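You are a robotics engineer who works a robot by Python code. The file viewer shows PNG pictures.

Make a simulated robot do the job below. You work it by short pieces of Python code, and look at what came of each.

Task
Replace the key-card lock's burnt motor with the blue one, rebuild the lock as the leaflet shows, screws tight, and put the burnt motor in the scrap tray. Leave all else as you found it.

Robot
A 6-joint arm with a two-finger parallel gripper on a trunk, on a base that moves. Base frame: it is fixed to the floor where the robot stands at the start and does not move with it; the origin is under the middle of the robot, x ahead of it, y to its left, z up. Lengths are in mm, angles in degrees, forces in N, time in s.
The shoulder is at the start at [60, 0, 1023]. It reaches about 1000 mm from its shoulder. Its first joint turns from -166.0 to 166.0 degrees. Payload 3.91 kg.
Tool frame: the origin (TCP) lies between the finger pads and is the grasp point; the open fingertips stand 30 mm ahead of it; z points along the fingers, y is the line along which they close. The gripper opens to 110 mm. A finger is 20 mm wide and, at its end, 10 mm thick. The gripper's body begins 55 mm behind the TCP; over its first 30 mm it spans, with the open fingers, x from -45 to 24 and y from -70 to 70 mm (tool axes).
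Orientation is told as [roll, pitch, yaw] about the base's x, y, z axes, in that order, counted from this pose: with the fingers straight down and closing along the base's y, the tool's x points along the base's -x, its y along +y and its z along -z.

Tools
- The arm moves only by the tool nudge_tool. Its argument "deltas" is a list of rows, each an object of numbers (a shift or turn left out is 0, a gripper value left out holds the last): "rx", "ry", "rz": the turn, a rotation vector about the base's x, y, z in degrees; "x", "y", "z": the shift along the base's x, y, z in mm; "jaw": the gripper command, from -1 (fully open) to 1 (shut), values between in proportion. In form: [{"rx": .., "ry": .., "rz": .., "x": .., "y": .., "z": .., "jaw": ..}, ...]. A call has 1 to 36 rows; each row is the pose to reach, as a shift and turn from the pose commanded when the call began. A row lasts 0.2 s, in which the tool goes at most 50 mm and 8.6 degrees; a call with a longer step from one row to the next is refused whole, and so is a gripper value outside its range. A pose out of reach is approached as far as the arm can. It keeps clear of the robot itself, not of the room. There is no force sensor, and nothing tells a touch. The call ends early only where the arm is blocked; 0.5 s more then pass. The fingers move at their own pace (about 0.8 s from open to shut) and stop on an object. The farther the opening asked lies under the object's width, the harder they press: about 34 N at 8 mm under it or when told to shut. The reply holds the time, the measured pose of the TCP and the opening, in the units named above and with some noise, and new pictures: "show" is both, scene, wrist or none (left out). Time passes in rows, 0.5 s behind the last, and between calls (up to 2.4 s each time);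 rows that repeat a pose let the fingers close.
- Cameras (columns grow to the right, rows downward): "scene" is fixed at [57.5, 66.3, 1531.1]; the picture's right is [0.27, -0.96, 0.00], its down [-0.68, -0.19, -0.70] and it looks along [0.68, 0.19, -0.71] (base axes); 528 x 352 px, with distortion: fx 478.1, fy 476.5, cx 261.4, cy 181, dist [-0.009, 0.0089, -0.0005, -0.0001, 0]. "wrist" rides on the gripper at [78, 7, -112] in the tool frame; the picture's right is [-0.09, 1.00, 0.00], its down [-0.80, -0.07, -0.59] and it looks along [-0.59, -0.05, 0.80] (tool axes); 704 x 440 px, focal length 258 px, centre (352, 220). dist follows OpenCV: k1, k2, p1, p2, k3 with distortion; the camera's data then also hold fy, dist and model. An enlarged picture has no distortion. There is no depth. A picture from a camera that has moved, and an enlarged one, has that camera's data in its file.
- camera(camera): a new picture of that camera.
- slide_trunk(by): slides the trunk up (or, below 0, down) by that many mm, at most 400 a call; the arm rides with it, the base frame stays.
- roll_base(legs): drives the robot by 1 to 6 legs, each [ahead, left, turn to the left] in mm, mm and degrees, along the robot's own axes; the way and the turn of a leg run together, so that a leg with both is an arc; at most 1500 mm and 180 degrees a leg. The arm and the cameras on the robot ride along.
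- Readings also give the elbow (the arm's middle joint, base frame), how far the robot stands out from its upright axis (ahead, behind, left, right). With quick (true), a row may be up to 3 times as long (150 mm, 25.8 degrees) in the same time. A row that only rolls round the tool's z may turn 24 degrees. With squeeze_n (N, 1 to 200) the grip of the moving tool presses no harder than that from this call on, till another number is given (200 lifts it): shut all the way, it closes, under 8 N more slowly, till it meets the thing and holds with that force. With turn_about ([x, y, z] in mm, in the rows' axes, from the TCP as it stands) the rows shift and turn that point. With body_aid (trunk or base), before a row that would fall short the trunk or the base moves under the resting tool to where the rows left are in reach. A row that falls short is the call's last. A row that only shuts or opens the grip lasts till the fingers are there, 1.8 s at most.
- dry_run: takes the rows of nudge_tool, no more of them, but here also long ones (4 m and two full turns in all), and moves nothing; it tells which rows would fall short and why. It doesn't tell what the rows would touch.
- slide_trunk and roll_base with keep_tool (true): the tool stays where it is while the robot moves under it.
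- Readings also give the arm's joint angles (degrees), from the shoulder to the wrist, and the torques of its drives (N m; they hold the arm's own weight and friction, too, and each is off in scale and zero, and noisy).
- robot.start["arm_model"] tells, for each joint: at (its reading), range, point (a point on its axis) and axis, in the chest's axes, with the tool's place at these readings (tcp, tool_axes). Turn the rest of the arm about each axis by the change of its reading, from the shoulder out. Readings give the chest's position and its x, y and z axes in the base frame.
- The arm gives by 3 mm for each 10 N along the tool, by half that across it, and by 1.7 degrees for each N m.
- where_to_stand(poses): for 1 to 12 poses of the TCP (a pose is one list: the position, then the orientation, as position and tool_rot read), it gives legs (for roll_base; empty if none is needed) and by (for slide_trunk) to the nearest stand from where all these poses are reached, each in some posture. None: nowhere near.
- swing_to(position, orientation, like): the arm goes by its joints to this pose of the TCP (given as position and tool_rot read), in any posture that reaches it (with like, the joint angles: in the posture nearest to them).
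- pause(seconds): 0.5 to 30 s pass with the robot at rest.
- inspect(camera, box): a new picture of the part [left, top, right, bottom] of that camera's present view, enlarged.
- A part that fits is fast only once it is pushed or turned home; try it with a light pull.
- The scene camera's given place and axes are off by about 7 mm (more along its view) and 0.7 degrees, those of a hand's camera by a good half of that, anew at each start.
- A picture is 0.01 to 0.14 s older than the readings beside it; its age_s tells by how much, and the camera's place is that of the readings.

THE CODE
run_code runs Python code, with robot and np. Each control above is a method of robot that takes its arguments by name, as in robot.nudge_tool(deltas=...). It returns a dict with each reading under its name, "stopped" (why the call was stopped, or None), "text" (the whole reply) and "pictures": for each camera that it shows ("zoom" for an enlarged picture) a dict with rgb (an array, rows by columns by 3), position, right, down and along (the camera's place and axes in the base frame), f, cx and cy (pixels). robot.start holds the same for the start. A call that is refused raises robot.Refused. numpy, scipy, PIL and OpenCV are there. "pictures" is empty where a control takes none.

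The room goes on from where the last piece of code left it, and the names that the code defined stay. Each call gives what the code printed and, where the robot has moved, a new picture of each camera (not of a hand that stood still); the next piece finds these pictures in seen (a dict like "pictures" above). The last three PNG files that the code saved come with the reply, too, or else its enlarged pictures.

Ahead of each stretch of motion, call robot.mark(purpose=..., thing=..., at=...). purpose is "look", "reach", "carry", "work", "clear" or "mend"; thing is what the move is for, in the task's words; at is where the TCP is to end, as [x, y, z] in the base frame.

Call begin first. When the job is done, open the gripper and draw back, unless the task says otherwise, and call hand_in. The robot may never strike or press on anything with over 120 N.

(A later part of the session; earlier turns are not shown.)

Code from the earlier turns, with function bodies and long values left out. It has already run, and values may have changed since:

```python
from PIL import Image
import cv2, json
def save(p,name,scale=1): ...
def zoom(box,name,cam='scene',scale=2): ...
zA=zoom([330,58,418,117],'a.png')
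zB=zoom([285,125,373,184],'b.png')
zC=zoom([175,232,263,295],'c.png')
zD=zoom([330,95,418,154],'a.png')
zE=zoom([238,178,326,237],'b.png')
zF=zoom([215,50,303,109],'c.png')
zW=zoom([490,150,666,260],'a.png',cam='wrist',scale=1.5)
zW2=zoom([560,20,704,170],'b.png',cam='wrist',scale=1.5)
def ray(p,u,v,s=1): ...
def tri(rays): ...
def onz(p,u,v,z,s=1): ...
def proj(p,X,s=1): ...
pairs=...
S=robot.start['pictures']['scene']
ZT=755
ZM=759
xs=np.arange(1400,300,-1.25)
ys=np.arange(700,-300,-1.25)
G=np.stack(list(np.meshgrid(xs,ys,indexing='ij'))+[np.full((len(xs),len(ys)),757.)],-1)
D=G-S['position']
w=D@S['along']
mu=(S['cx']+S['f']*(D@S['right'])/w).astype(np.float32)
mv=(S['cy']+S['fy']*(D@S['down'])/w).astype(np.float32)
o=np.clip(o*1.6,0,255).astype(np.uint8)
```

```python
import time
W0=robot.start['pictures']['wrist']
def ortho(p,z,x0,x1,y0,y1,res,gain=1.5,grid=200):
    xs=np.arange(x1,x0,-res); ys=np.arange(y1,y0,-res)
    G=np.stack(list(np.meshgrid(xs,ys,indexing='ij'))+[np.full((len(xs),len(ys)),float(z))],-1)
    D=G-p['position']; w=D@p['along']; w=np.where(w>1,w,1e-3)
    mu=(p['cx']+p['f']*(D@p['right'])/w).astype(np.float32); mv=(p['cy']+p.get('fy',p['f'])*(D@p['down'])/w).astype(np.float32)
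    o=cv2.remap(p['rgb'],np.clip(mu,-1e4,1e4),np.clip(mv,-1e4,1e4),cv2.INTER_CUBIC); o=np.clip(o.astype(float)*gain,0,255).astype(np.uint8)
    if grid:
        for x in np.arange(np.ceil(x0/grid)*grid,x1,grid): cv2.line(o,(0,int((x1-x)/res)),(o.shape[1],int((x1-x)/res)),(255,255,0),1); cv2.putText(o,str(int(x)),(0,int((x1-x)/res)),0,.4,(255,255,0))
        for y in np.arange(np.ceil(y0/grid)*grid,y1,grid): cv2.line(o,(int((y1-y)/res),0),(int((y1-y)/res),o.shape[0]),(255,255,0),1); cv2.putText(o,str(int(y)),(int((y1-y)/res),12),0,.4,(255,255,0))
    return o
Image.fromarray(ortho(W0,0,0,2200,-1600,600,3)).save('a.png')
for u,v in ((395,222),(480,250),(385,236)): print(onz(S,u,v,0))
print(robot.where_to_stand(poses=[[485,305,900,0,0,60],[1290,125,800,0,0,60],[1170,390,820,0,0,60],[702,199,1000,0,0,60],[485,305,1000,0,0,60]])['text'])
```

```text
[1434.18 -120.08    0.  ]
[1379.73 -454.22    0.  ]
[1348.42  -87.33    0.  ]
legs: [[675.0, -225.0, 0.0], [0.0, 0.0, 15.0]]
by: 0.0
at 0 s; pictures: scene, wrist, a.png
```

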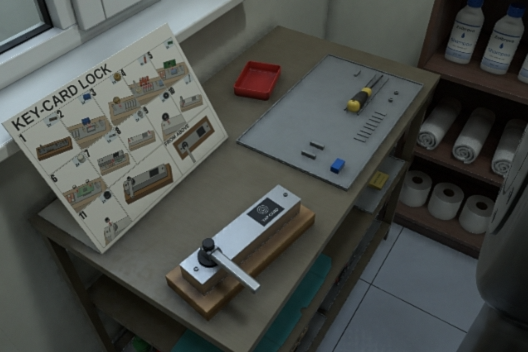

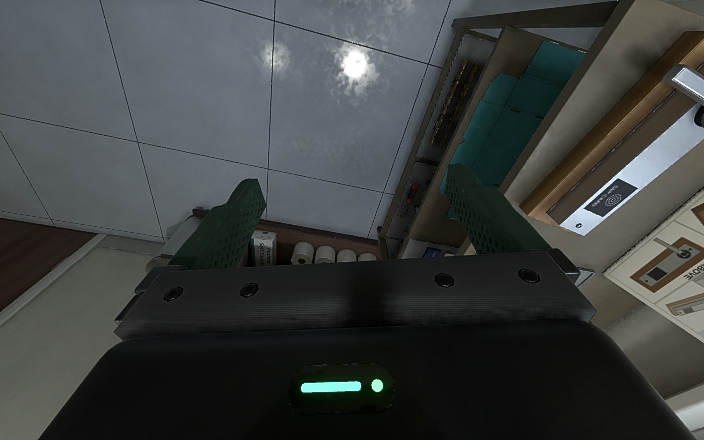

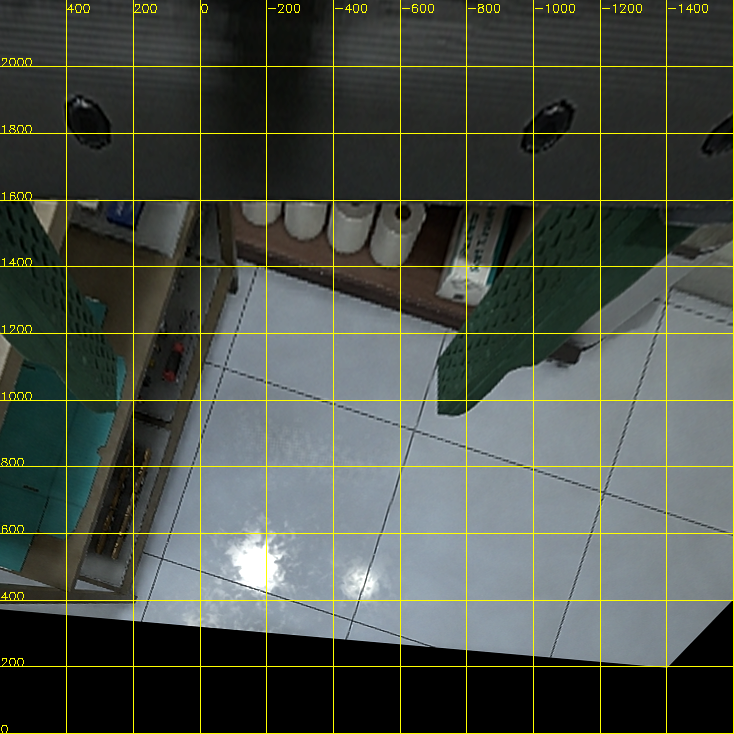

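```python
from scipy.spatial.transform import Rotation as Ro, Slerp
R0=np.diag([-1.,1,-1])
def Rof(rpy): return Ro.from_euler('xyz',rpy,degrees=True).as_matrix()@R0
def rpyof(R): return Ro.from_matrix(R@R0).as_euler('xyz',degrees=True)
th=np.radians(57); V=np.array([[np.sin(th),-(1-np.cos(th))],[1-np.cos(th),np.sin(th)]])/th
al=np.linalg.solve(V,[682,-300]); print(al)
robot.mark(purpose='reach',thing='key-card lock',at=[1089,-4,1077])
r=robot.roll_base(legs=[[float(al[0]),float(al[1]),57]])
print(r['text'])
print({k:v for k,v in r['pictures']['scene'].items() if k!='rgb'})
```

```text
[ 475.58 -614.08]
time_s: 4.2
position: [1082.4, 29.3, 1076.2]
tool_rot: [0.0, 0.1, 59.7]
width: 110.1
joint angles: [15.4, 22.1, 0.0, 85.6, 0.0, 72.3, -15.4]
joint torques: [0.63, -12.24, -0.86, -10.91, -1.13, -0.28, 0.1]
elbow: [804.5, -154.8, 1440.4]
trunk travel left (down, up): [-438.0, 102.0]
robot x, y, heading: [684.2, -285.4, 59.6]
stands out: [535.0, 280.0, 280.0, 280.0]
chest position: [689.9, -285.2, 1022.9]
chest axes: [[0.5062, 0.8624, -0.0007], [-0.8624, 0.5062, 0.0003], [0.0006, 0.0005, 1.0]]
cut short: leg 1
{'position': array([  57.5,   66.3, 1531.1]), 'right': array([ 0.27, -0.96,  0.  ]), 'down': array([-0.68, -0.19, -0.7 ]), 'along': array([ 0.68,  0.19, -0.71]), 'f': 478.1, 'cx': 261.4, 'cy': 181.0, 'fy': 476.5, 'dist': array([-0.01,  0.01, -0.  , -0.  ,  0.  ]), 'model': 'radial', 'age_s': 0.082}
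at 4 s; pictures: scene, wrist
```

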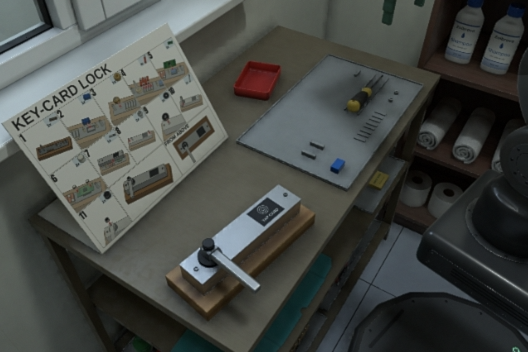

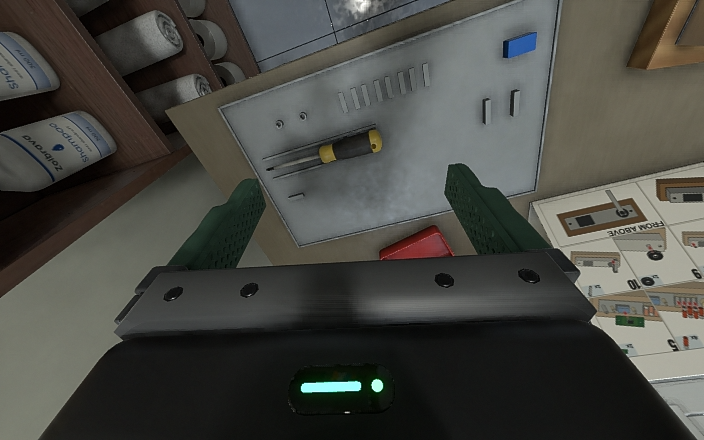

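```python
print(r['stopped'], [k for k in r.keys()])
a=S['rgb'].astype(float); b=seen['scene']['rgb'].astype(float)
d=np.abs(cv2.GaussianBlur(a,(0,0),1)-cv2.GaussianBlur(b,(0,0),1)).max(2)
Image.fromarray(np.clip(d*8,0,255).astype(np.uint8)).resize((1056,704)).save('c.png')
for i in range(4):
    c=robot.camera(camera='wrist'); p=c['pictures']['wrist']; print(c['text'].replace('\n','; ')[:200], p['position'], np.round(p['along'],4).tolist())
print(c.keys())
zW3=zoom([240,80,400,210],'a.png',cam='wrist',scale=1.5)
zW4=zoom([400,10,576,130],'b.png',cam='wrist',scale=1.5)
```

```text
None ['stopped', 'text', 'time_s', 'position', 'tool_rot', 'width', 'joint angles', 'joint torques', 'elbow', 'trunk travel left (down, up)', 'robot x, y, heading', 'stands out', 'chest position', 'chest axes', 'cut short', 'pictures']
taken [1037.   -34.3 1187.2] [0.3451, 0.4822, -0.8052]
taken [1037.   -34.3 1187.2] [0.3451, 0.4822, -0.8052]
taken [1037.   -34.3 1187.2] [0.3451, 0.4822, -0.8052]
taken [1037.   -34.3 1187.2] [0.3451, 0.4822, -0.8052]
dict_keys(['stopped', 'text', 'taken', 'pictures'])
3.38 times; it has an f, cx and cy of its own
3.67 times; it has an f, cx and cy of its own
at 4 s; pictures: c.png, a.png, b.png
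```

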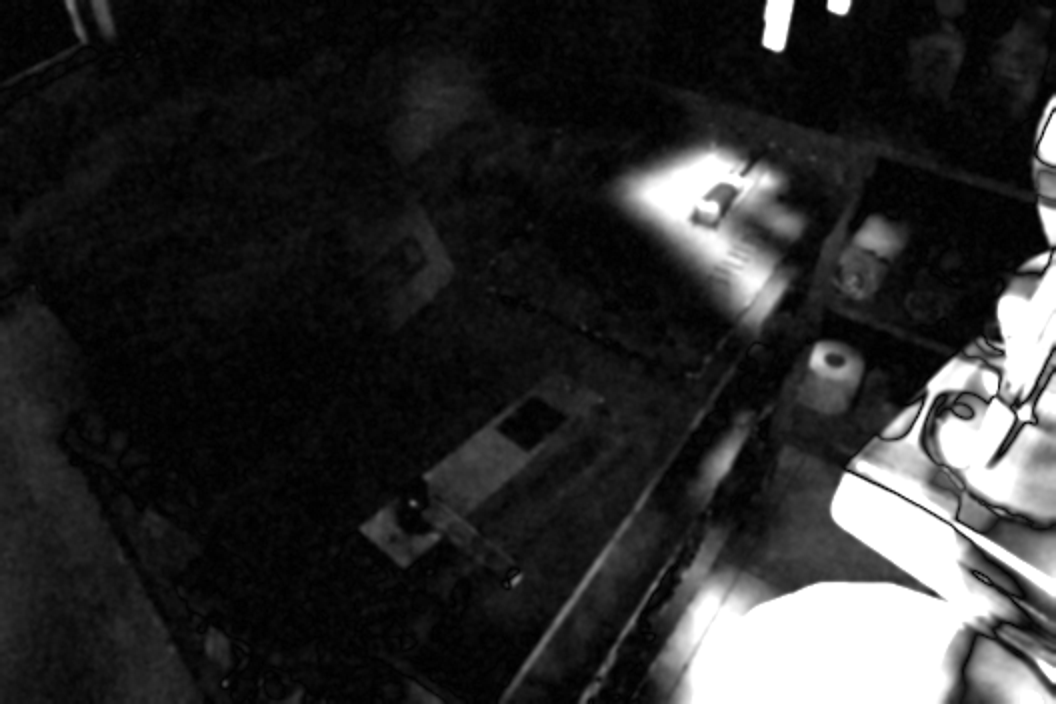

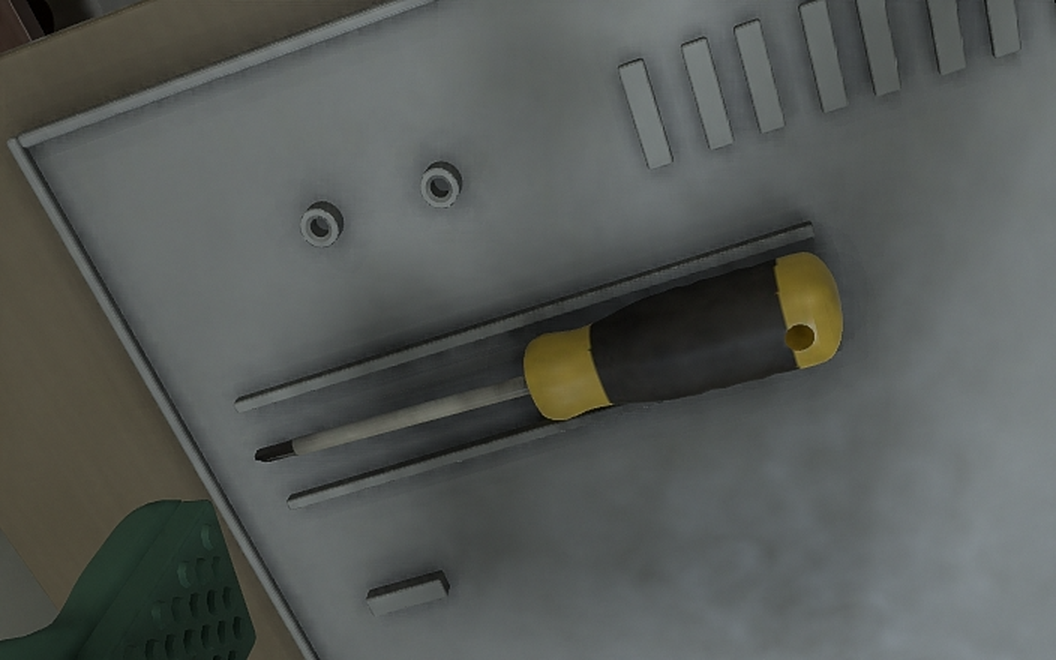

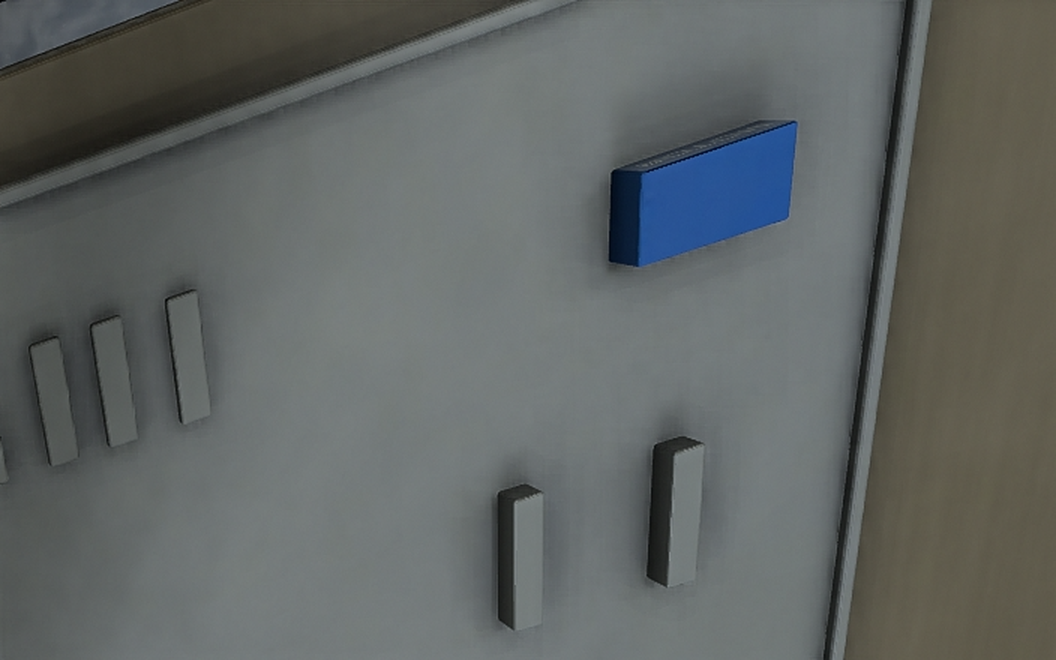

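```python
class St: pass
st=St(); st.p=np.array(r['position'],float); st.yaw=59.65; st.R=Rof([0,0,59.65]); st.w=110.; st.last=r
LOG=[]
def jaw(w): return float(np.clip(1-2*w/110.,-1,1))
def rowsof(poses):
    rows=[]
    for p,R,w in poses:
        rv=Ro.from_matrix(R@st.R.T).as_rotvec(degrees=True); d=np.array(p)-st.p
        rows.append(dict(x=float(d[0]),y=float(d[1]),z=float(d[2]),rx=float(rv[0]),ry=float(rv[1]),rz=float(rv[2]),jaw=jaw(w)))
    return rows
def report(r,tag=''):
    dp=np.array(r['position'])-st.p; dr=Ro.from_matrix(Rof(r['tool_rot'])@st.R.T).as_rotvec(degrees=True)
    print(tag,'t',r['time_s'],'cmd',st.p,'rpy',r['tool_rot'],'dp',dp,'dr',dr,'w',r['width'],'q',r['joint angles'],'tau',r['joint torques'],'STOP:'+str(r['stopped']) if r['stopped'] else '')
    extra=[k for k in r if k not in ('stopped','text','time_s','position','tool_rot','width','joint angles','joint torques','elbow','trunk travel left (down, up)','robot x, y, heading','stands out','chest position','chest axes','pictures')]
    for k in extra: print('   EXTRA',k,r[k])
    return extra
def send(poses,tag='',quiet=False,**kw):
    assert len(poses)<=36,len(poses)
    r=robot.nudge_tool(deltas=rowsof(poses),**kw)
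    st.p=np.array(poses[-1][0],float); st.R=poses[-1][1]; st.w=poses[-1][2]; st.last=r
    LOG.append((tag,st.p.copy(),st.R.copy(),{k:v for k,v in r.items() if k!='pictures'}))
    if not quiet or r['stopped']: report(r,tag)
    if r['stopped']: print(r['text']); raise RuntimeError('stopped')
    return r
def plan(wps,v=40,a=7.5,blend=0,ramp=2.0):
    """wps: list of (p, R or yaw or None, w or None[, v]); smooth rows through the way points"""
    P=[st.p.copy()];Rs=[st.R];Ws=[st.w];Vs=[]
    for wp in wps:
        P.append(np.array(wp[0],float) if wp[0] is not None else P[-1])
        R=wp[1] if len(wp)>1 else None
        Rs.append(Rs[-1] if R is None else (Rof([0,0,R]) if np.isscalar(R) else R))
        Ws.append(Ws[-1] if len(wp)<3 or wp[2] is None else wp[2]); Vs.append(wp[3] if len(wp)>3 else v)
    T=[0]
    for i in range(len(wps)):
        ang=np.degrees(Ro.from_matrix(Rs[i+1]@Rs[i].T).magnitude())
        T.append(T[-1]+max(np.linalg.norm(P[i+1]-P[i])/Vs[i],ang/a,1e-3))
    T=np.array(T); tot=T[-1]
    rp=min(ramp,tot); n=int(np.ceil(tot+rp-1e-6)); n=max(n,1)
    tt=np.linspace(0,tot+rp,n*20+1); vel=np.clip(np.minimum(tt,tot+rp-tt)/rp,0,1); s=np.concatenate([[0],np.cumsum((vel[1:]+vel[:-1])/2)]); s=s/s[-1]*tot
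    s=np.clip(s[20::20],0,tot); sl=Slerp(T,Ro.from_matrix(np.array(Rs))); P=np.array(P)
    def pos(x): return np.array([np.interp(x,T,P[:,k]) for k in range(3)])
    out=[]
    for x in s:
        b=min(blend,x,tot-x)
        p=np.mean([pos(x+e) for e in np.linspace(-b,b,9)],0) if b>0 else pos(x)
        out.append((p,sl(x).as_matrix(),float(np.interp(x,T,Ws))))
    out[-1]=(P[-1],Rs[-1],Ws[-1])
    return out
def go(wps,tag='',v=40,a=7.5,blend=0.8,ramp=2.0,**kw):
    ps=plan(wps,v,a,blend,ramp)
    while len(ps)>36:
        send(ps[:36],tag,quiet=True,**kw); ps=ps[36:]
    return send(ps,tag,**kw)
VIEWS={}
def wcam():
    return robot.camera(camera='wrist')['pictures']['wrist']
def zoomat(cam,base,X,k=6):
    H,W=base['rgb'].shape[:2]; u,v=proj(base,X) if len(X)==3 else X
    w,h=W/k,H/k; l=int(round(np.clip(u-w/2,0,W-w-1))); t=int(round(np.clip(v-h/2,0,H-h-1)))
    return robot.inspect(camera=cam,box=[l,t,l+int(np.ceil(w)),t+int(np.ceil(h))])['pictures']['zoom']
def view(name,pts=(),k=6):
    b=wcam(); zs=[]
    for X in pts:
        u,v=proj(b,X)
        if 0<u<704 and 0<v<440: zs.append(zoomat('wrist',b,X,k))
    VIEWS[name]=dict(base=b,z=zs,p=st.p.copy(),R=st.R.copy(),r={k:v for k,v in st.last.items() if k!='pictures'})
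    return VIEWS[name]
def sheet(ps,name,cols=2,scale=1,gain=1):
    ims=[p['rgb'] if isinstance(p,dict) else p for p in ps]; H=max(i.shape[0] for i in ims); W=max(i.shape[1] for i in ims)
    rows=(len(ims)+cols-1)//cols; o=np.zeros((rows*H,cols*W,3),np.uint8)
    for i,m in enumerate(ims): o[i//cols*H:i//cols*H+m.shape[0],i%cols*W:i%cols*W+m.shape[1]]=m
    if gain!=1: o=(255*(o/255.)**(1/gain)).astype(np.uint8)
    save(dict(rgb=o),name,scale)
view('v0')['z']+= [zW3,zW4]
robot.mark(purpose='reach',thing="the lever's black nut",at=[510,289,897])
go([([630,215,1010],20,70)],'v1')
LP=[[649,225,828],[702,199,828],[485,305,828],[510,289,875],[580,260,828]]
v=view('v1',LP,4); sheet(v['z'][:4],'a.png')
```

```text
v1 t 8.2 cmd [ 630.  215. 1010.] rpy [-0.1, -0.1, 20.1] dp [-1.6  0.1  1.6] dr [-0.06 -0.13  0.1 ] w 69.7 q [-49.9, 27.6, 0.0, 89.7, -0.1, 62.8, 89.5] tau [0.7, -14.03, -0.88, -9.17, -1.0, -0.22, 0.03] 
   EXTRA joints allow a turn about the tool's z of [80.0, -260.0]
at 8 s; pictures: scene, wrist, a.png
```

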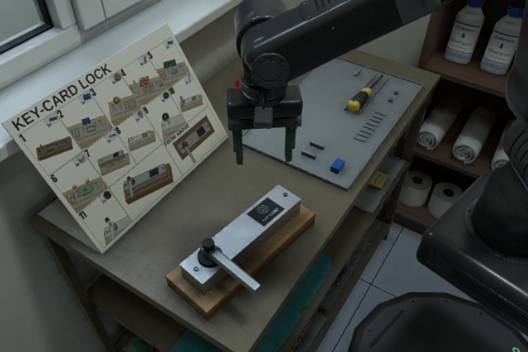

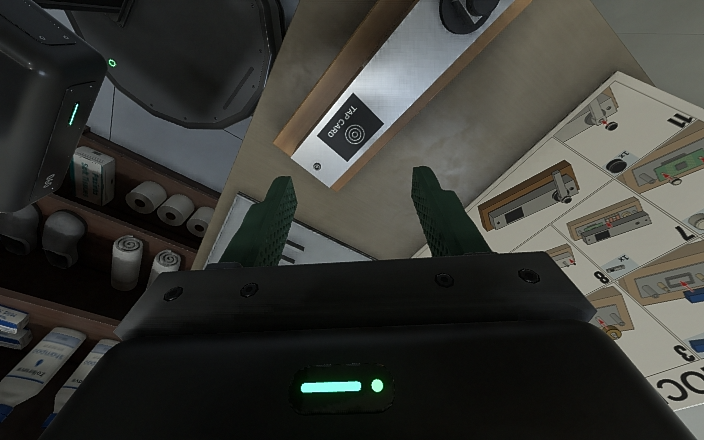

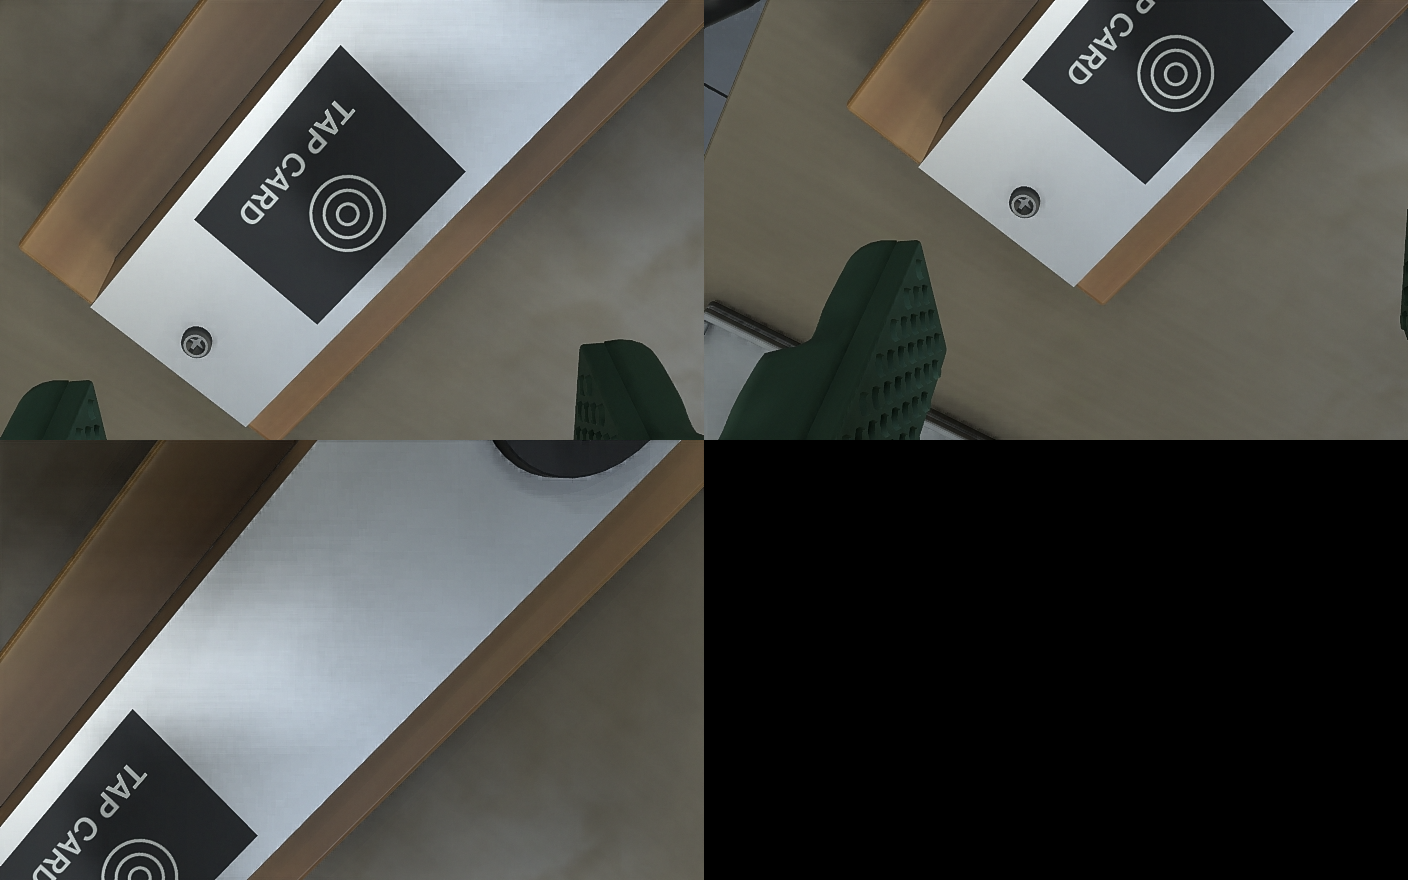

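```python
def camintool(v):
    b=v['base']; Rm=Rof(v['r']['tool_rot'])
    print('cam-reading',Rm.T@(b['position']-np.array(v['r']['position'])),'cam-cmd',v['R'].T@(b['position']-v['p']), np.round(v['R'].T@b['along'],4).tolist(),np.round(v['R'].T@b['right'],4).tolist())
go([([515,285,960],-25,52)],'v2')
v=view('v2',LP,4); sheet(v['z'][:4],'a.png')
for k in VIEWS: camintool(VIEWS[k])
```

```text
v2 t 10.1 cmd [515. 285. 960.] rpy [-0.3, 0.0, -25.0] dp [-1.  -0.8  1.2] dr [-0.27  0.13  0.  ] w 52.9 q [-58.5, 42.4, 0.0, 74.4, 0.3, 63.3, 143.0] tau [0.33, -19.39, -1.04, -9.46, -1.05, -0.4, 0.01] 
   EXTRA joints allow a turn about the tool's z of [30.0, -310.0]
cam-reading [  78.01    7.11 -110.86] cam-cmd [  77.82    7.04 -111.  ] [-0.5905, -0.0542, 0.8052] [-0.0904, 0.9959, 0.0007]
cam-reading [  76.67    6.85 -111.75] cam-cmd [  78.34    7.55 -113.2 ] [-0.5949, -0.0538, 0.802] [-0.0868, 0.9962, 0.0025]
cam-reading [  78.34    7.47 -110.54] cam-cmd [  78.91    6.9  -111.7 ] [-0.5923, -0.0547, 0.8039] [-0.087, 0.9962, 0.0037]
at 10 s; pictures: scene, wrist, a.png
```

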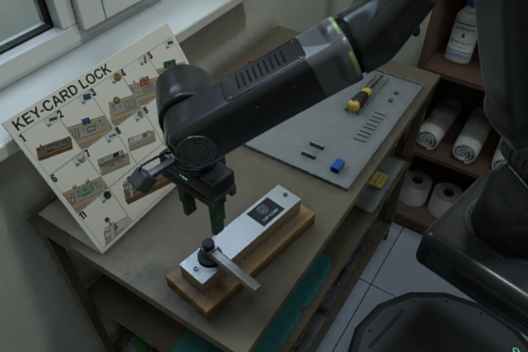

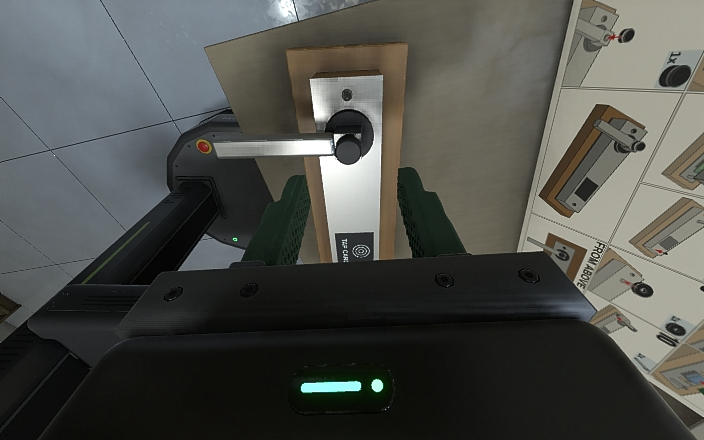

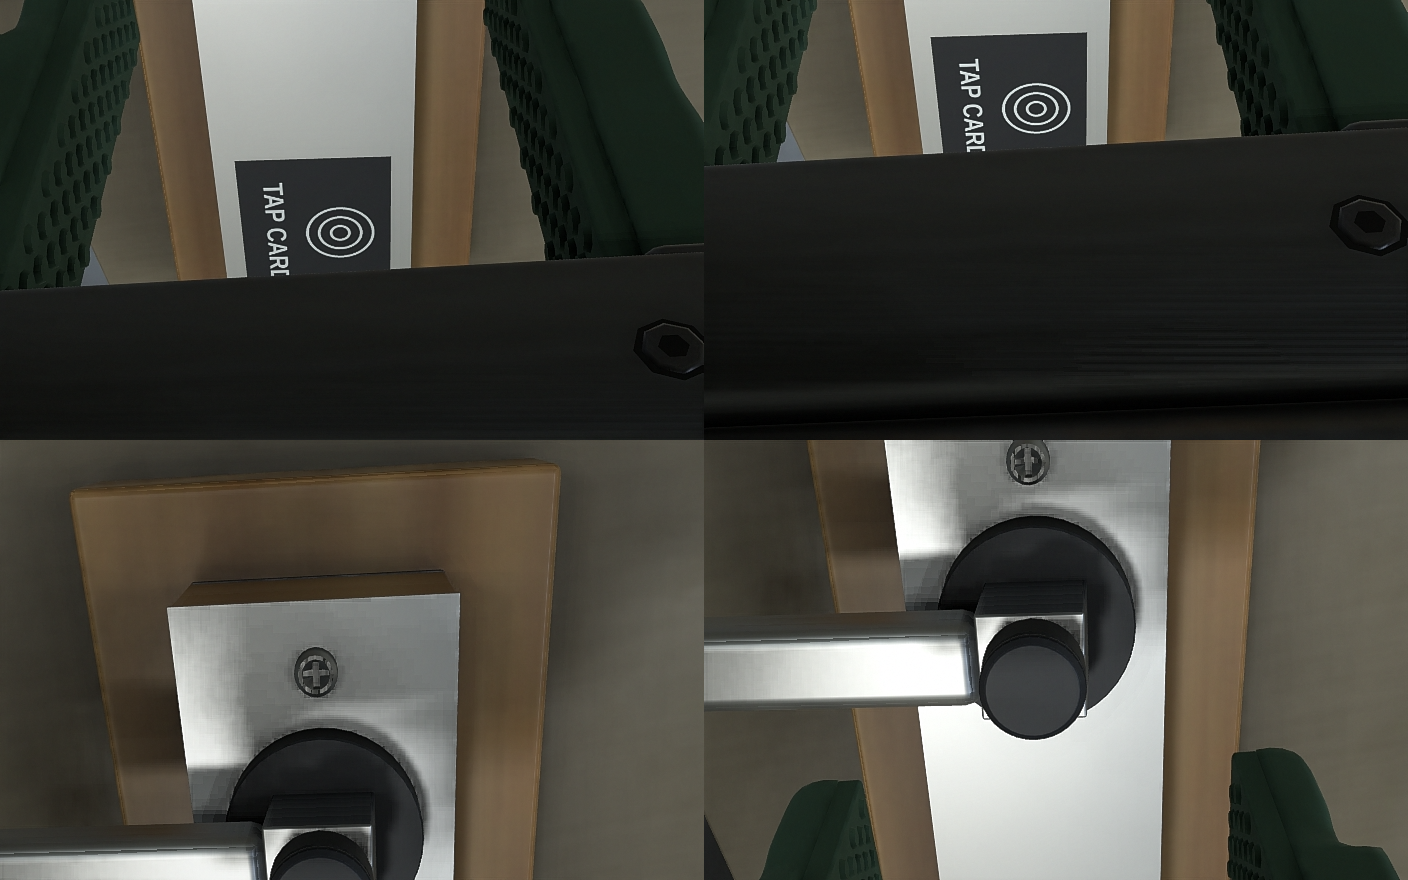

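```python
from scipy.optimize import least_squares
from scipy.ndimage import map_coordinates, gaussian_filter
def nrm(p,u,v,s=1): return np.array([((u+0.5)/s-p['cx'])/p['f'],((v+0.5)/s-p['cy'])/p.get('fy',p['f'])])
def axes(p): 
    M=np.array([p['right'],p['down'],p['along']]).T; U,_,Vt=np.linalg.svd(M); return U@Vt
CT0=np.array([78.,7.,-111.]); CR0=Rof([0,0,0]).T@axes(W0)
def rv(x): return Ro.from_rotvec(np.radians(x)).as_matrix()
# fingers at this opening
fz=[robot.inspect(camera='wrist',box=[250,150,368,224])['pictures']['zoom'],robot.inspect(camera='wrist',box=[340,145,458,219])['pictures']['zoom']]
VIEWS['v2']['fz']=fz
sheet(fz,'a.png',gain=1.8)
zs=[zoomat('wrist',VIEWS['v2']['base'],X,6) for X in ([510,289,875],[485,305,828])]
VIEWS['v2']['z']+=zs
sheet(zs,'b.png',gain=1.5)
zS2=zoom([175,200,263,259],'c.png')
```

```text
5.98 times; it has an f, cx and cy of its own
at 10 s; pictures: a.png, b.png, c.png
```

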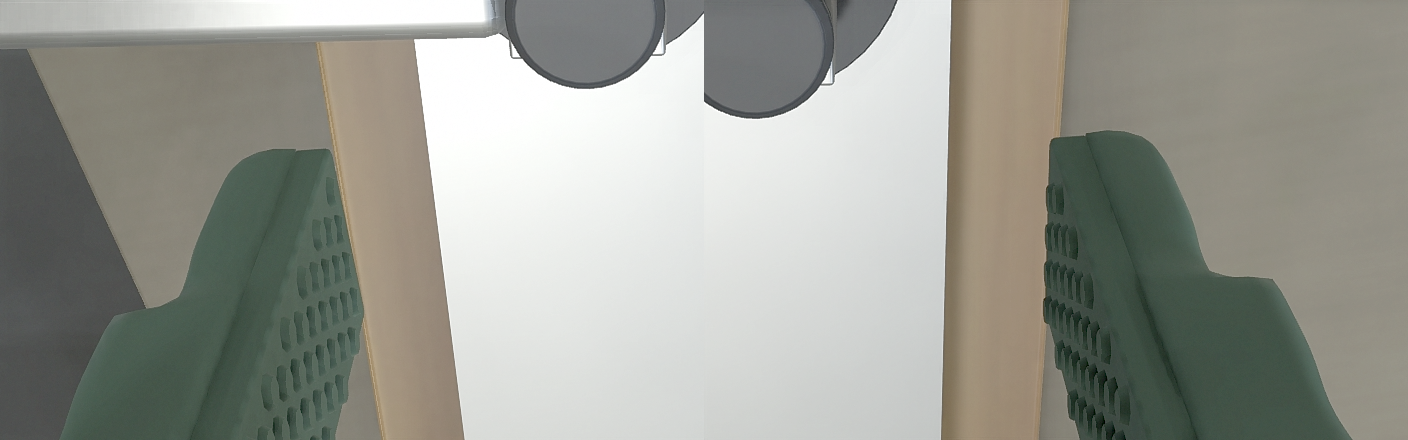

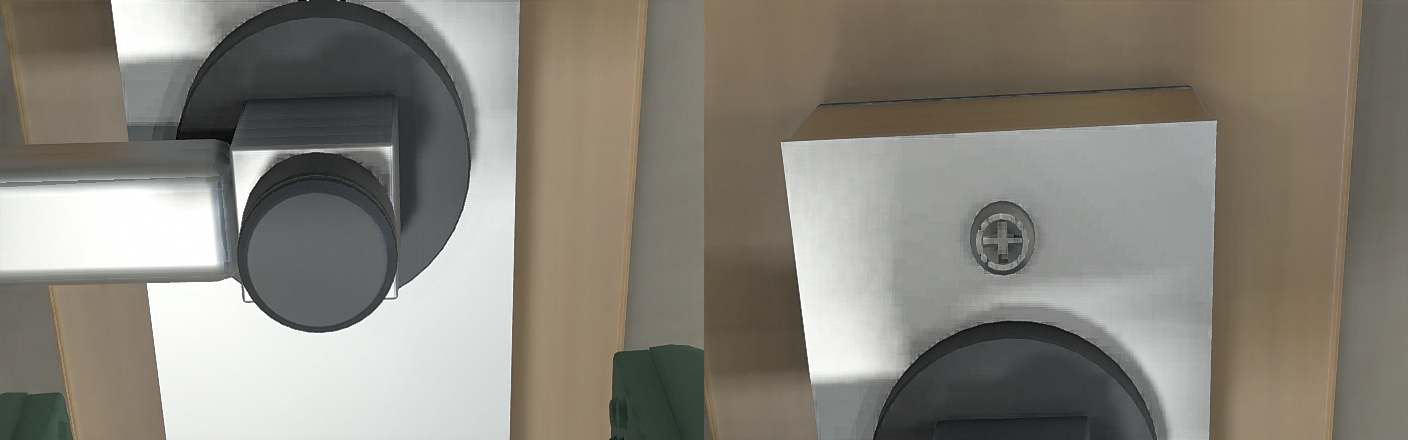

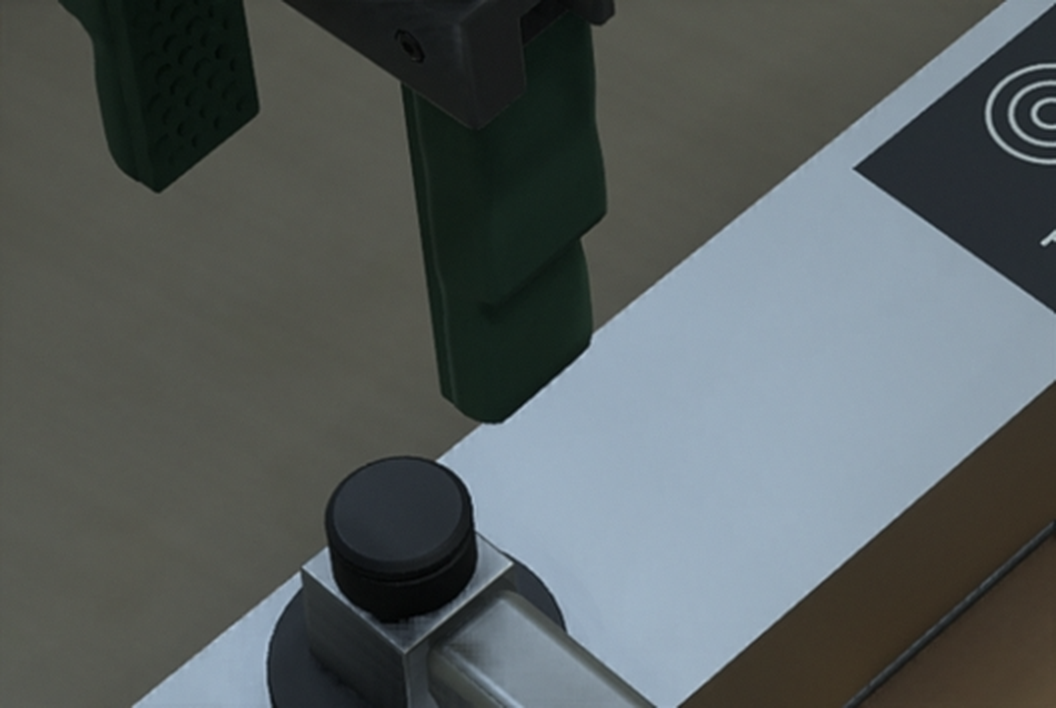

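```python
PAR={}  # name -> [value array, prior mean, prior sigma]
def par(n,v,s): v=np.atleast_1d(np.array(v,float)); PAR[n]=[v.copy(),v.copy(),np.ones(len(v))*np.array(s,float)]
par('he',[0]*6,[3,3,3,.4,.4,.4]); par('sc',[0]*6,[6,6,6,.7,.7,.7])
par('lock',[512,290,828,-26.2],[30,30,30,5])
for n,v in dict(ca0=-45,ca1=225,cb=30,la0=118,la1=180,lb=23.3,s0=-30,s1=210,sh=4,hub=11,hubz=30,rosez=8,nutz=46,wa0=-65,wa1=245,wb=52,wz=-43,tz=-73,ft=30,fw=10).items(): par(n,v,20)
PAR['ft'][2][:]=0.3; PAR['fw'][2][:]=0.5
def P0(): return {k:v[0] for k,v in PAR.items()}
def LK(P,a,b,z):
    x,y,z0,t=P['lock']; c,s=np.cos(np.radians(t)),np.sin(np.radians(t)); a,b,z=np.broadcast_arrays(np.squeeze(a),np.squeeze(b),np.squeeze(z))
    return np.stack([x+c*a-s*b,y+s*a+c*b,z0+z],-1)
def toolpose(P,vn):
    v=VIEWS[vn]; d=P.get('v_'+vn,np.zeros(6)); return v['p']+P['off']+d[:3], rv(d[3:])@rv([0,0,P['oyaw'][0]])@v['R']
par('off',[0,0,0],1e-3); par('oyaw',0,1e-3)
SC_R=axes(S)
def campose(P,vn):
    if vn=='S': return S['position']+P['sc'][:3], rv(P['sc'][3:])@SC_R
    p,R=toolpose(P,vn); return p+R@(CT0+P['he'][:3]), R@rv(P['he'][3:])@CR0
def pn(P,vn,X):
    c,R=campose(P,vn); d=(np.array(X)-c)@R; return d[...,:2]/d[...,2:]
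def addview(vn,sp=0.6,sr=0.12): par('v_'+vn,[0]*6,[sp]*3+[sr]*3)
VIEWS['vs']=dict(base=W0,z=[zW,zW2],p=np.array(robot.start['position'],float),R=Rof([0,0,0]))
addview('vs',2,.3)
for k in ('v0','v1','v2'): addview(k)
PT=dict(covFL=lambda P:LK(P,P['ca1'],P['cb'],0),covFR=lambda P:LK(P,P['ca1'],-P['cb'],0),covNL=lambda P:LK(P,P['ca0'],P['cb'],0),covNR=lambda P:LK(P,P['ca0'],-P['cb'],0),
 lab1=lambda P:LK(P,P['la1'],P['lb'],0.2),lab2=lambda P:LK(P,P['la1'],-P['lb'],0.2),lab3=lambda P:LK(P,P['la0'],-P['lb'],0.2),lab4=lambda P:LK(P,P['la0'],P['lb'],0.2),
 s0=lambda P:LK(P,P['s0'],0,P['sh']),s1=lambda P:LK(P,P['s1'],0,P['sh']),nut=lambda P:LK(P,0,0,P['nutz']),
 hNL=lambda P:LK(P,-P['hub'],P['hub'],P['hubz']),hNR=lambda P:LK(P,-P['hub'],-P['hub'],P['hubz']),hFR=lambda P:LK(P,P['hub'],-P['hub'],P['hubz']),hFL=lambda P:LK(P,P['hub'],P['hub'],P['hubz']),
 hNRb=lambda P:LK(P,-P['hub'],-P['hub'],P['rosez']),hNLb=lambda P:LK(P,-P['hub'],P['hub'],P['rosez']),
 wFR=lambda P:LK(P,P['wa1'],-P['wb'],P['wz']),wFRb=lambda P:LK(P,P['wa1'],-P['wb'],P['tz']),wNR=lambda P:LK(P,P['wa0'],-P['wb'],P['wz']),wNL=lambda P:LK(P,P['wa0'],P['wb'],P['wz']))
OBS=[]
def ob(vn,z,s,pts,sig=1.2):
    for n,(u,v) in pts.items(): OBS.append((vn,n,nrm(z,u,v,s),sig/z['f']))
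def finger(vn,sx,sy,w):
    def f(P):
        p,R=toolpose(P,vn); return p+R@np.array([sx*P['fw'][0],sy*(w+P['dw'][0])/2,P['ft'][0]])
    n='f_%s_%d_%d'%(vn,sx,sy); PT[n]=f; return n
par('dw',0,0.7)
ob('S',zE,2,dict(covFL=(486,77),covFR=(756,251),lab1=(351,228),lab2=(562,369),lab3=(313,583),lab4=(99,433),s1=(568,186)))
ob('S',zE,2,dict(wFR=(925,424),wFRb=(912,548)),2.5)
ob('S',zC,2,dict(covNL=(83,363),covNR=(342,585),s0=(272,404),nut=(407,118),hNL=(317,174),hNR=(413,252),hFR=(514,168),hNRb=(421,333)))
ob('vs',zW,1.5,dict(covFL=(565,514),covFR=(416,453),lab1=(677,403),lab2=(559,351),lab3=(768,168),lab4=(890,230),s1=(539,459)))
ob('vs',zW,1.5,dict(wFR=(223,392),wFRb=(173,338)),2.5)
z=VIEWS['v1']['z']; ob('v1',z[0],1,dict(lab3=(341,45),lab4=(465,171),lab1=(317,324),lab2=(194,219),covFR=(90,307),covFL=(247,426),s1=(196,344)),1)
ob('v1',z[0],1,{finger('v1',1,-1,70):(93,381),finger('v1',1,1,70):(580,345)},1.5); ob('v1',z[1],1,{finger('v1',-1,-1,70):(241,350)},2)
z=VIEWS['v2']['z']; ob('v2',z[0],1,dict(lab3=(235,161),lab4=(391,156)),1); ob('v2',z[2],1,dict(wNR=(71,52),wNL=(561,25)),2.5)
ob('v2',z[-1],1,dict(covNR=(77,142),covNL=(513,121),s0=(298,242))); ob('v2',z[-2],1,dict(nut=(317,259),hNR=(231,147),hNL=(393,144),hFR=(243,302),hFL=(398,298),hNRb=(245,100),hNLb=(393,95)),1.5)
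ob('v2',fz[0],1,{finger('v2',1,-1,52):(329,149),finger('v2',-1,-1,52):(364,305)},2); ob('v2',fz[1],1,{finger('v2',1,1,52):(347,138)},2)
ob('S',zS2,2,{finger('v2',1,1,52):(158,193),finger('v2',-1,1,52):(259,111),finger('v2',1,-1,52):(443,396)},2)
ob('v0',zW3,1.5,{finger('v0',1,-1,110):(212,501),finger('v0',-1,-1,110):(256,638)},2)
# mat points seen by both cameras
def free(n,X): par('p_'+n,X,50); PT[n]=lambda P,n=n:P['p_'+n]
for n,X in dict(cup1=[1183,20,768],cup2=[1222,8,768],sdtip=[1288,54,770],sdhole=[1115,112,790],mA=[867,130,775],mB=[861,111,775],mC=[894,100,775],mD=[900,120,775],mAb=[867,130,759],mDb=[900,120,759]).items(): free(n,X)
ob('S',zA,2,dict(cup1=(728,488),cup2=(797,400),sdtip=(633,205),sdhole=(281,511)),1.5); ob('v0',zW3,1.5,dict(cup1=(440,188),cup2=(320,227),sdtip=(255,457),sdhole=(800,337)),1.5)
ob('S',zB,2,dict(mA=(547,497),mB=(638,534),mC=(720,432),mD=(630,394)),1.5); ob('v0',zW4,1.5,dict(mA=(789,218),mB=(797,122),mC=(642,172),mD=(638,266)),1.5)
del PAR['p_mAb'],PAR['p_mDb']
EXTRA=[]
def solve(names=None,show=True,obs=None,extra=None):
    names=list(PAR) if names is None else names; obs=OBS if obs is None else obs; extra=EXTRA if extra is None else extra
    idx=np.cumsum([0]+[len(PAR[n][0]) for n in names]); base=P0()
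    def un(x):
        P=dict(base)
        for i,n in enumerate(names): P[n]=x[idx[i]:idx[i+1]]
        return P
    def res(x):
        P=un(x); o=[(pn(P,vn,PT[n](P))-q)/sg for vn,n,q,sg in obs]+[np.ravel(f(P)) for f in extra]
        return np.concatenate(o+[(P[n]-PAR[n][1])/PAR[n][2] for n in names])
    s=least_squares(res,np.concatenate([PAR[n][0] for n in names]),loss='soft_l1',f_scale=2,x_scale='jac')
    P=un(s.x); sd=np.sqrt(np.diag(np.linalg.pinv(s.jac.T@s.jac)))
    for i,n in enumerate(names):
        PAR[n][0]=P[n].copy()
        if show is True or (show and n in show): print(n,P[n],'+-',sd[idx[i]:idx[i+1]])
    e=s.fun[:2*len(obs)].reshape(-1,2)
    if len(obs): print('rms',np.sqrt((e**2).mean()),[(o[0],o[1],np.round(x,1).tolist()) for o,x in zip(obs,e) if np.abs(x).max()>2.2])
    return P
P=solve()
```

```text
he [-2.13  0.45  2.39  0.56  0.14 -0.23] +- [0.65 0.51 0.89 0.16 0.18 0.12]
sc [ 4.44 -2.33 -4.    0.01  0.22 -0.53] +- [2.57 2.95 3.48 0.23 0.2  0.12]
lock [513.   281.1  832.71 -27.18] +- [0.61 0.56 1.12 0.14]
ca0 [-46.25] +- [0.29]
ca1 [216.2] +- [0.83]
cb [29.6] +- [0.15]
la0 [115.29] +- [0.52]
la1 [175.17] +- [0.7]
lb [22.86] +- [0.13]
s0 [-33.18] +- [0.28]
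s1 [203.16] +- [0.8]
sh [3.8] +- [0.41]
hub [10.82] +- [0.08]
hubz [30.83] +- [0.55]
rosez [9.34] +- [0.66]
nutz [43.46] +- [0.66]
wa0 [-65.02] +- [0.53]
wa1 [234.47] +- [1.09]
wb [54.54] +- [0.42]
wz [-39.95] +- [0.96]
tz [-71.69] +- [1.26]
ft [29.97] +- [0.3]
fw [9.5] +- [0.15]
off [-0.  0.  0.] +- [0. 0. 0.]
oyaw [0.] +- [0.]
v_vs [-0.58 -0.42  0.44  0.14 -0.04  0.12] +- [1.57 1.64 1.68 0.21 0.2  0.18]
v_v0 [-0.   -0.14 -0.03 -0.03  0.01 -0.04] +- [0.6  0.58 0.59 0.11 0.12 0.1 ]
v_v1 [ 0.07  0.41  0.17  0.05 -0.03  0.04] +- [0.52 0.49 0.55 0.11 0.11 0.1 ]
v_v2 [-0.04 -0.17 -0.15 -0.1   0.09  0.03] +- [0.52 0.53 0.55 0.12 0.12 0.09]
dw [2.29] +- [0.44]
p_cup1 [1164.78    8.73  772.  ] +- [1.81 1.28 2.97]
p_cup2 [1202.89   -3.78  772.09] +- [2.14 1.34 3.3 ]
p_sdtip [1277.87   39.41  769.36] +- [3.03 1.47 3.92]
p_sdhole [1096.61  102.38  795.6 ] +- [1.42 1.18 2.35]
p_mA [856.24 119.56 778.73] +- [1.33 0.89 1.54]
p_mB [850.48 101.2  778.91] +- [1.34 0.89 1.51]
p_mC [882.24  90.4  779.08] +- [1.31 0.91 1.56]
p_mD [888.36 108.82 779.13] +- [1.3  0.92 1.58]
rms 0.5708202709019035 [('v2', 'f_v2_-1_-1', [0.5, 2.5])]
at 10 s; pictures: none, as the robot has not moved
```

```python
robot.mark(purpose='reach',thing="the lever's black nut",at=[513,281,897])
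go([([513,281.1,925],-44,40),([513,281.1,897.5],-48,36,20)],'v3')
v=view('v3',[[513,281,870],LK(P,-33,0,4),LK(P,120,0,0)],5); 
zs=robot.inspect(camera='scene',box=[165,215,253,274])['pictures']['zoom']; v['sz']=zs
sheet(v['z']+[zs],'a.png',gain=1.5)
```

```text
v3 t 11.9 cmd [513.  281.1 897.5] rpy [-0.1, -0.2, -48.1] dp [0.6 0.6 1.1] dr [-0.22 -0.06 -0.1 ] w 35.4 q [-58.9, 47.3, 0.0, 77.5, 0.2, 55.3, 166.4] tau [0.25, -19.1, -0.86, -8.87, -1.04, -0.19, 0.07] 
   EXTRA joints allow a turn about the tool's z of [0.0, -340.0]
at 12 s; pictures: scene, wrist, a.png
```

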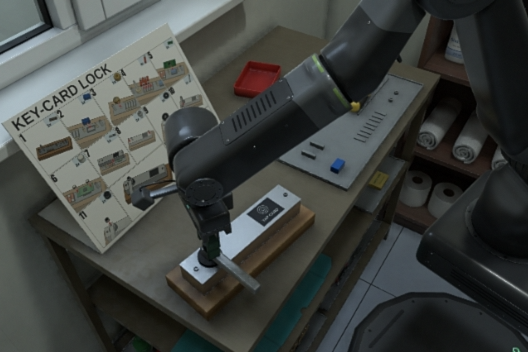

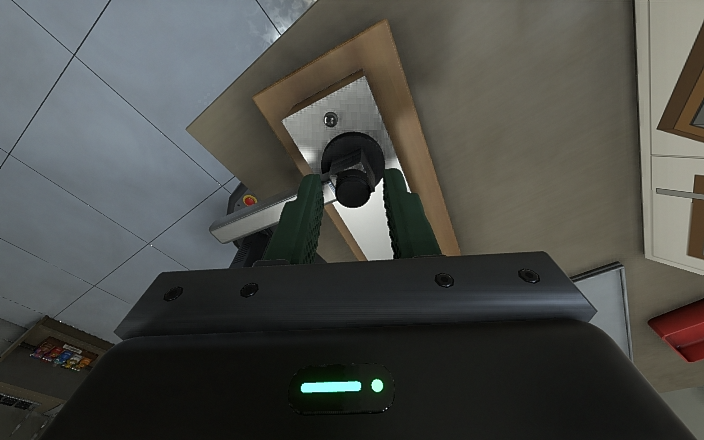

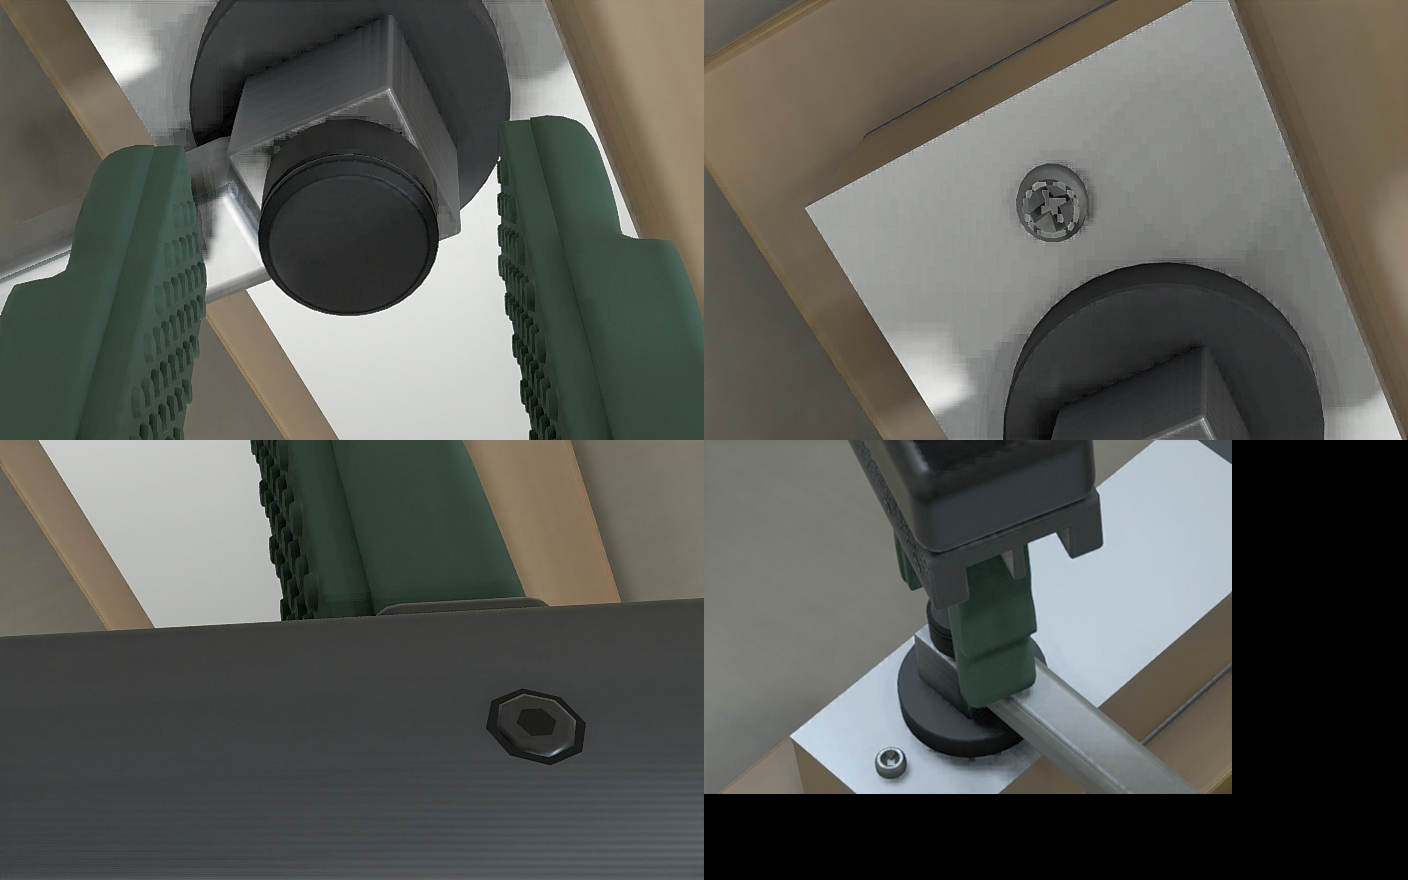

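```python
addview('v3'); z=VIEWS['v3']['z']
ob('v3',z[0],1,dict(nut=(349,241),hNR=(229,155),hNL=(389,90),hFL=(460,232),hNRb=(246,80),hNLb=(389,15)),1.5)
ob('v3',z[0],1,{finger('v3',1,-1,36):(182,146),finger('v3',1,1,36):(501,122)},2)
ob('v3',z[1],1,dict(covNR=(101,208),s0=(348,209)))
ob('v3',VIEWS['v3']['base'],1,dict(covNL=(366.5,75)),0.7)
P=solve(show=['he','lock','cb','s0','s1','nutz','hubz','v_v3','dw'])
def intool(P,vn,X): p,R=toolpose(P,vn); return R.T@(np.array(X)-p)
print(intool(P,'v3',PT['nut'](P)),intool(P,'v3',LK(P,0,0,P['hubz'])))
```

```text
he [-2.38  0.52  2.96  0.6   0.12 -0.23] +- [0.62 0.45 0.8  0.14 0.18 0.12]
lock [513.18 281.07 832.98 -27.2 ] +- [0.47 0.43 0.96 0.13]
cb [29.6] +- [0.14]
s0 [-33.11] +- [0.24]
s1 [202.82] +- [0.74]
hubz [31.19] +- [0.48]
nutz [42.98] +- [0.55]
dw [1.89] +- [0.37]
v_v3 [ 0.08 -0.06 -0.41 -0.06  0.01  0.08] +- [0.41 0.45 0.51 0.12 0.11 0.12]
rms 0.7255872607101148 [('v2', 'hFR', [2.2, 0.0]), ('v2', 'f_v2_-1_-1', [0.9, 2.4]), ('v3', 'hNL', [1.6, -3.1]), ('v3', 'covNL', [-2.7, 1.0])]
[-0.03  0.11 21.13] [-0.03  0.13 32.92]
at 12 s; pictures: none, as the robot has not moved
```

```python
def grip(w,tag='grip',**kw): return send([(st.p,st.R,w)],tag,**kw)
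def rollposes(deg,dz=0,step=22,w=None,p0=None,R=None,w0=None):
    n=max(1,int(np.ceil(abs(deg)/step))); p0=st.p if p0 is None else p0; R=st.R if R is None else R; w0=st.w if w0 is None else w0; w=w0 if w is None else w
    if n>=5:
        n+=1; vel=np.ones(n); vel[0]=vel[-1]=0.5; s=np.cumsum(vel)/vel.sum()
    else: s=np.arange(1,n+1)/n
    return [(p0+np.array([0,0,dz*x]),R@rv([0,0,-deg*x]),w0+(w-w0)*x) for x in s]
def roll(deg,dz=0,step=22,tag='roll',w=None,**kw): return send(rollposes(deg,dz,step,w),tag,**kw)
def lockshift(ref=None):
    out=[]
    for z0,box,uv in ((zE,[238,178,326,237],(925,424)),(zC,[175,232,263,295],(83,363))):
        z=robot.inspect(camera='scene',box=box)['pictures']['zoom']; u,v=uv[0]//2,uv[1]//2
        g=lambda a:cv2.GaussianBlur(cv2.cvtColor(a,cv2.COLOR_RGB2GRAY).astype(np.float32),(0,0),1)
        T=g(z0['rgb'])[v-22:v+22,u-22:u+22]; I=g(z['rgb'])[v-38:v+38,u-38:u+38]
        m=cv2.matchTemplate(I,T,cv2.TM_CCOEFF_NORMED); _,mx,_,l=cv2.minMaxLoc(m); out.append((l[0]-16,l[1]-16,round(mx,2)))
    print('lock shift px(0.3mm):',out)
lockshift()
robot.mark(purpose='work',thing="the lever's black nut",at=[513,281,898])
grip(0)
roll(40,0,step=10)
lockshift()
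v=view('v4',[[513,281,870],LK(P,-33,0,4)],5); sheet(v['z'],'a.png',gain=1.5)
```

```text
lock shift px(0.3mm): [(0, 0, 1.0), (0, 0, 1.0)]
grip t 13.3 cmd [513.  281.1 897.5] rpy [0.0, 0.1, -47.9] dp [0.5 0.8 1.4] dr [0.07 0.07 0.1 ] w 19.8 q [-58.9, 47.2, 0.0, 77.6, 0.1, 55.1, 166.5] tau [0.05, -19.33, -1.0, -8.3, -0.8, -0.22, 0.12] 
   EXTRA joints allow a turn about the tool's z of [0.0, -340.0]
roll t 14.5 cmd [513.  281.1 897.5] rpy [-0.1, 0.0, -8.5] dp [0.5 0.8 1.3] dr [-0.1   0.01 -0.5 ] w 19.8 q [-58.9, 47.3, 0.0, 77.5, 0.1, 55.3, 126.9] tau [-0.33, -20.81, -0.97, -9.68, -0.94, -0.51, 0.09] 
   EXTRA joints allow a turn about the tool's z of [40.0, -300.0]
lock shift px(0.3mm): [(0, 0, 1.0), (0, 0, 0.99)]
at 14 s; pictures: scene, wrist, a.png
```

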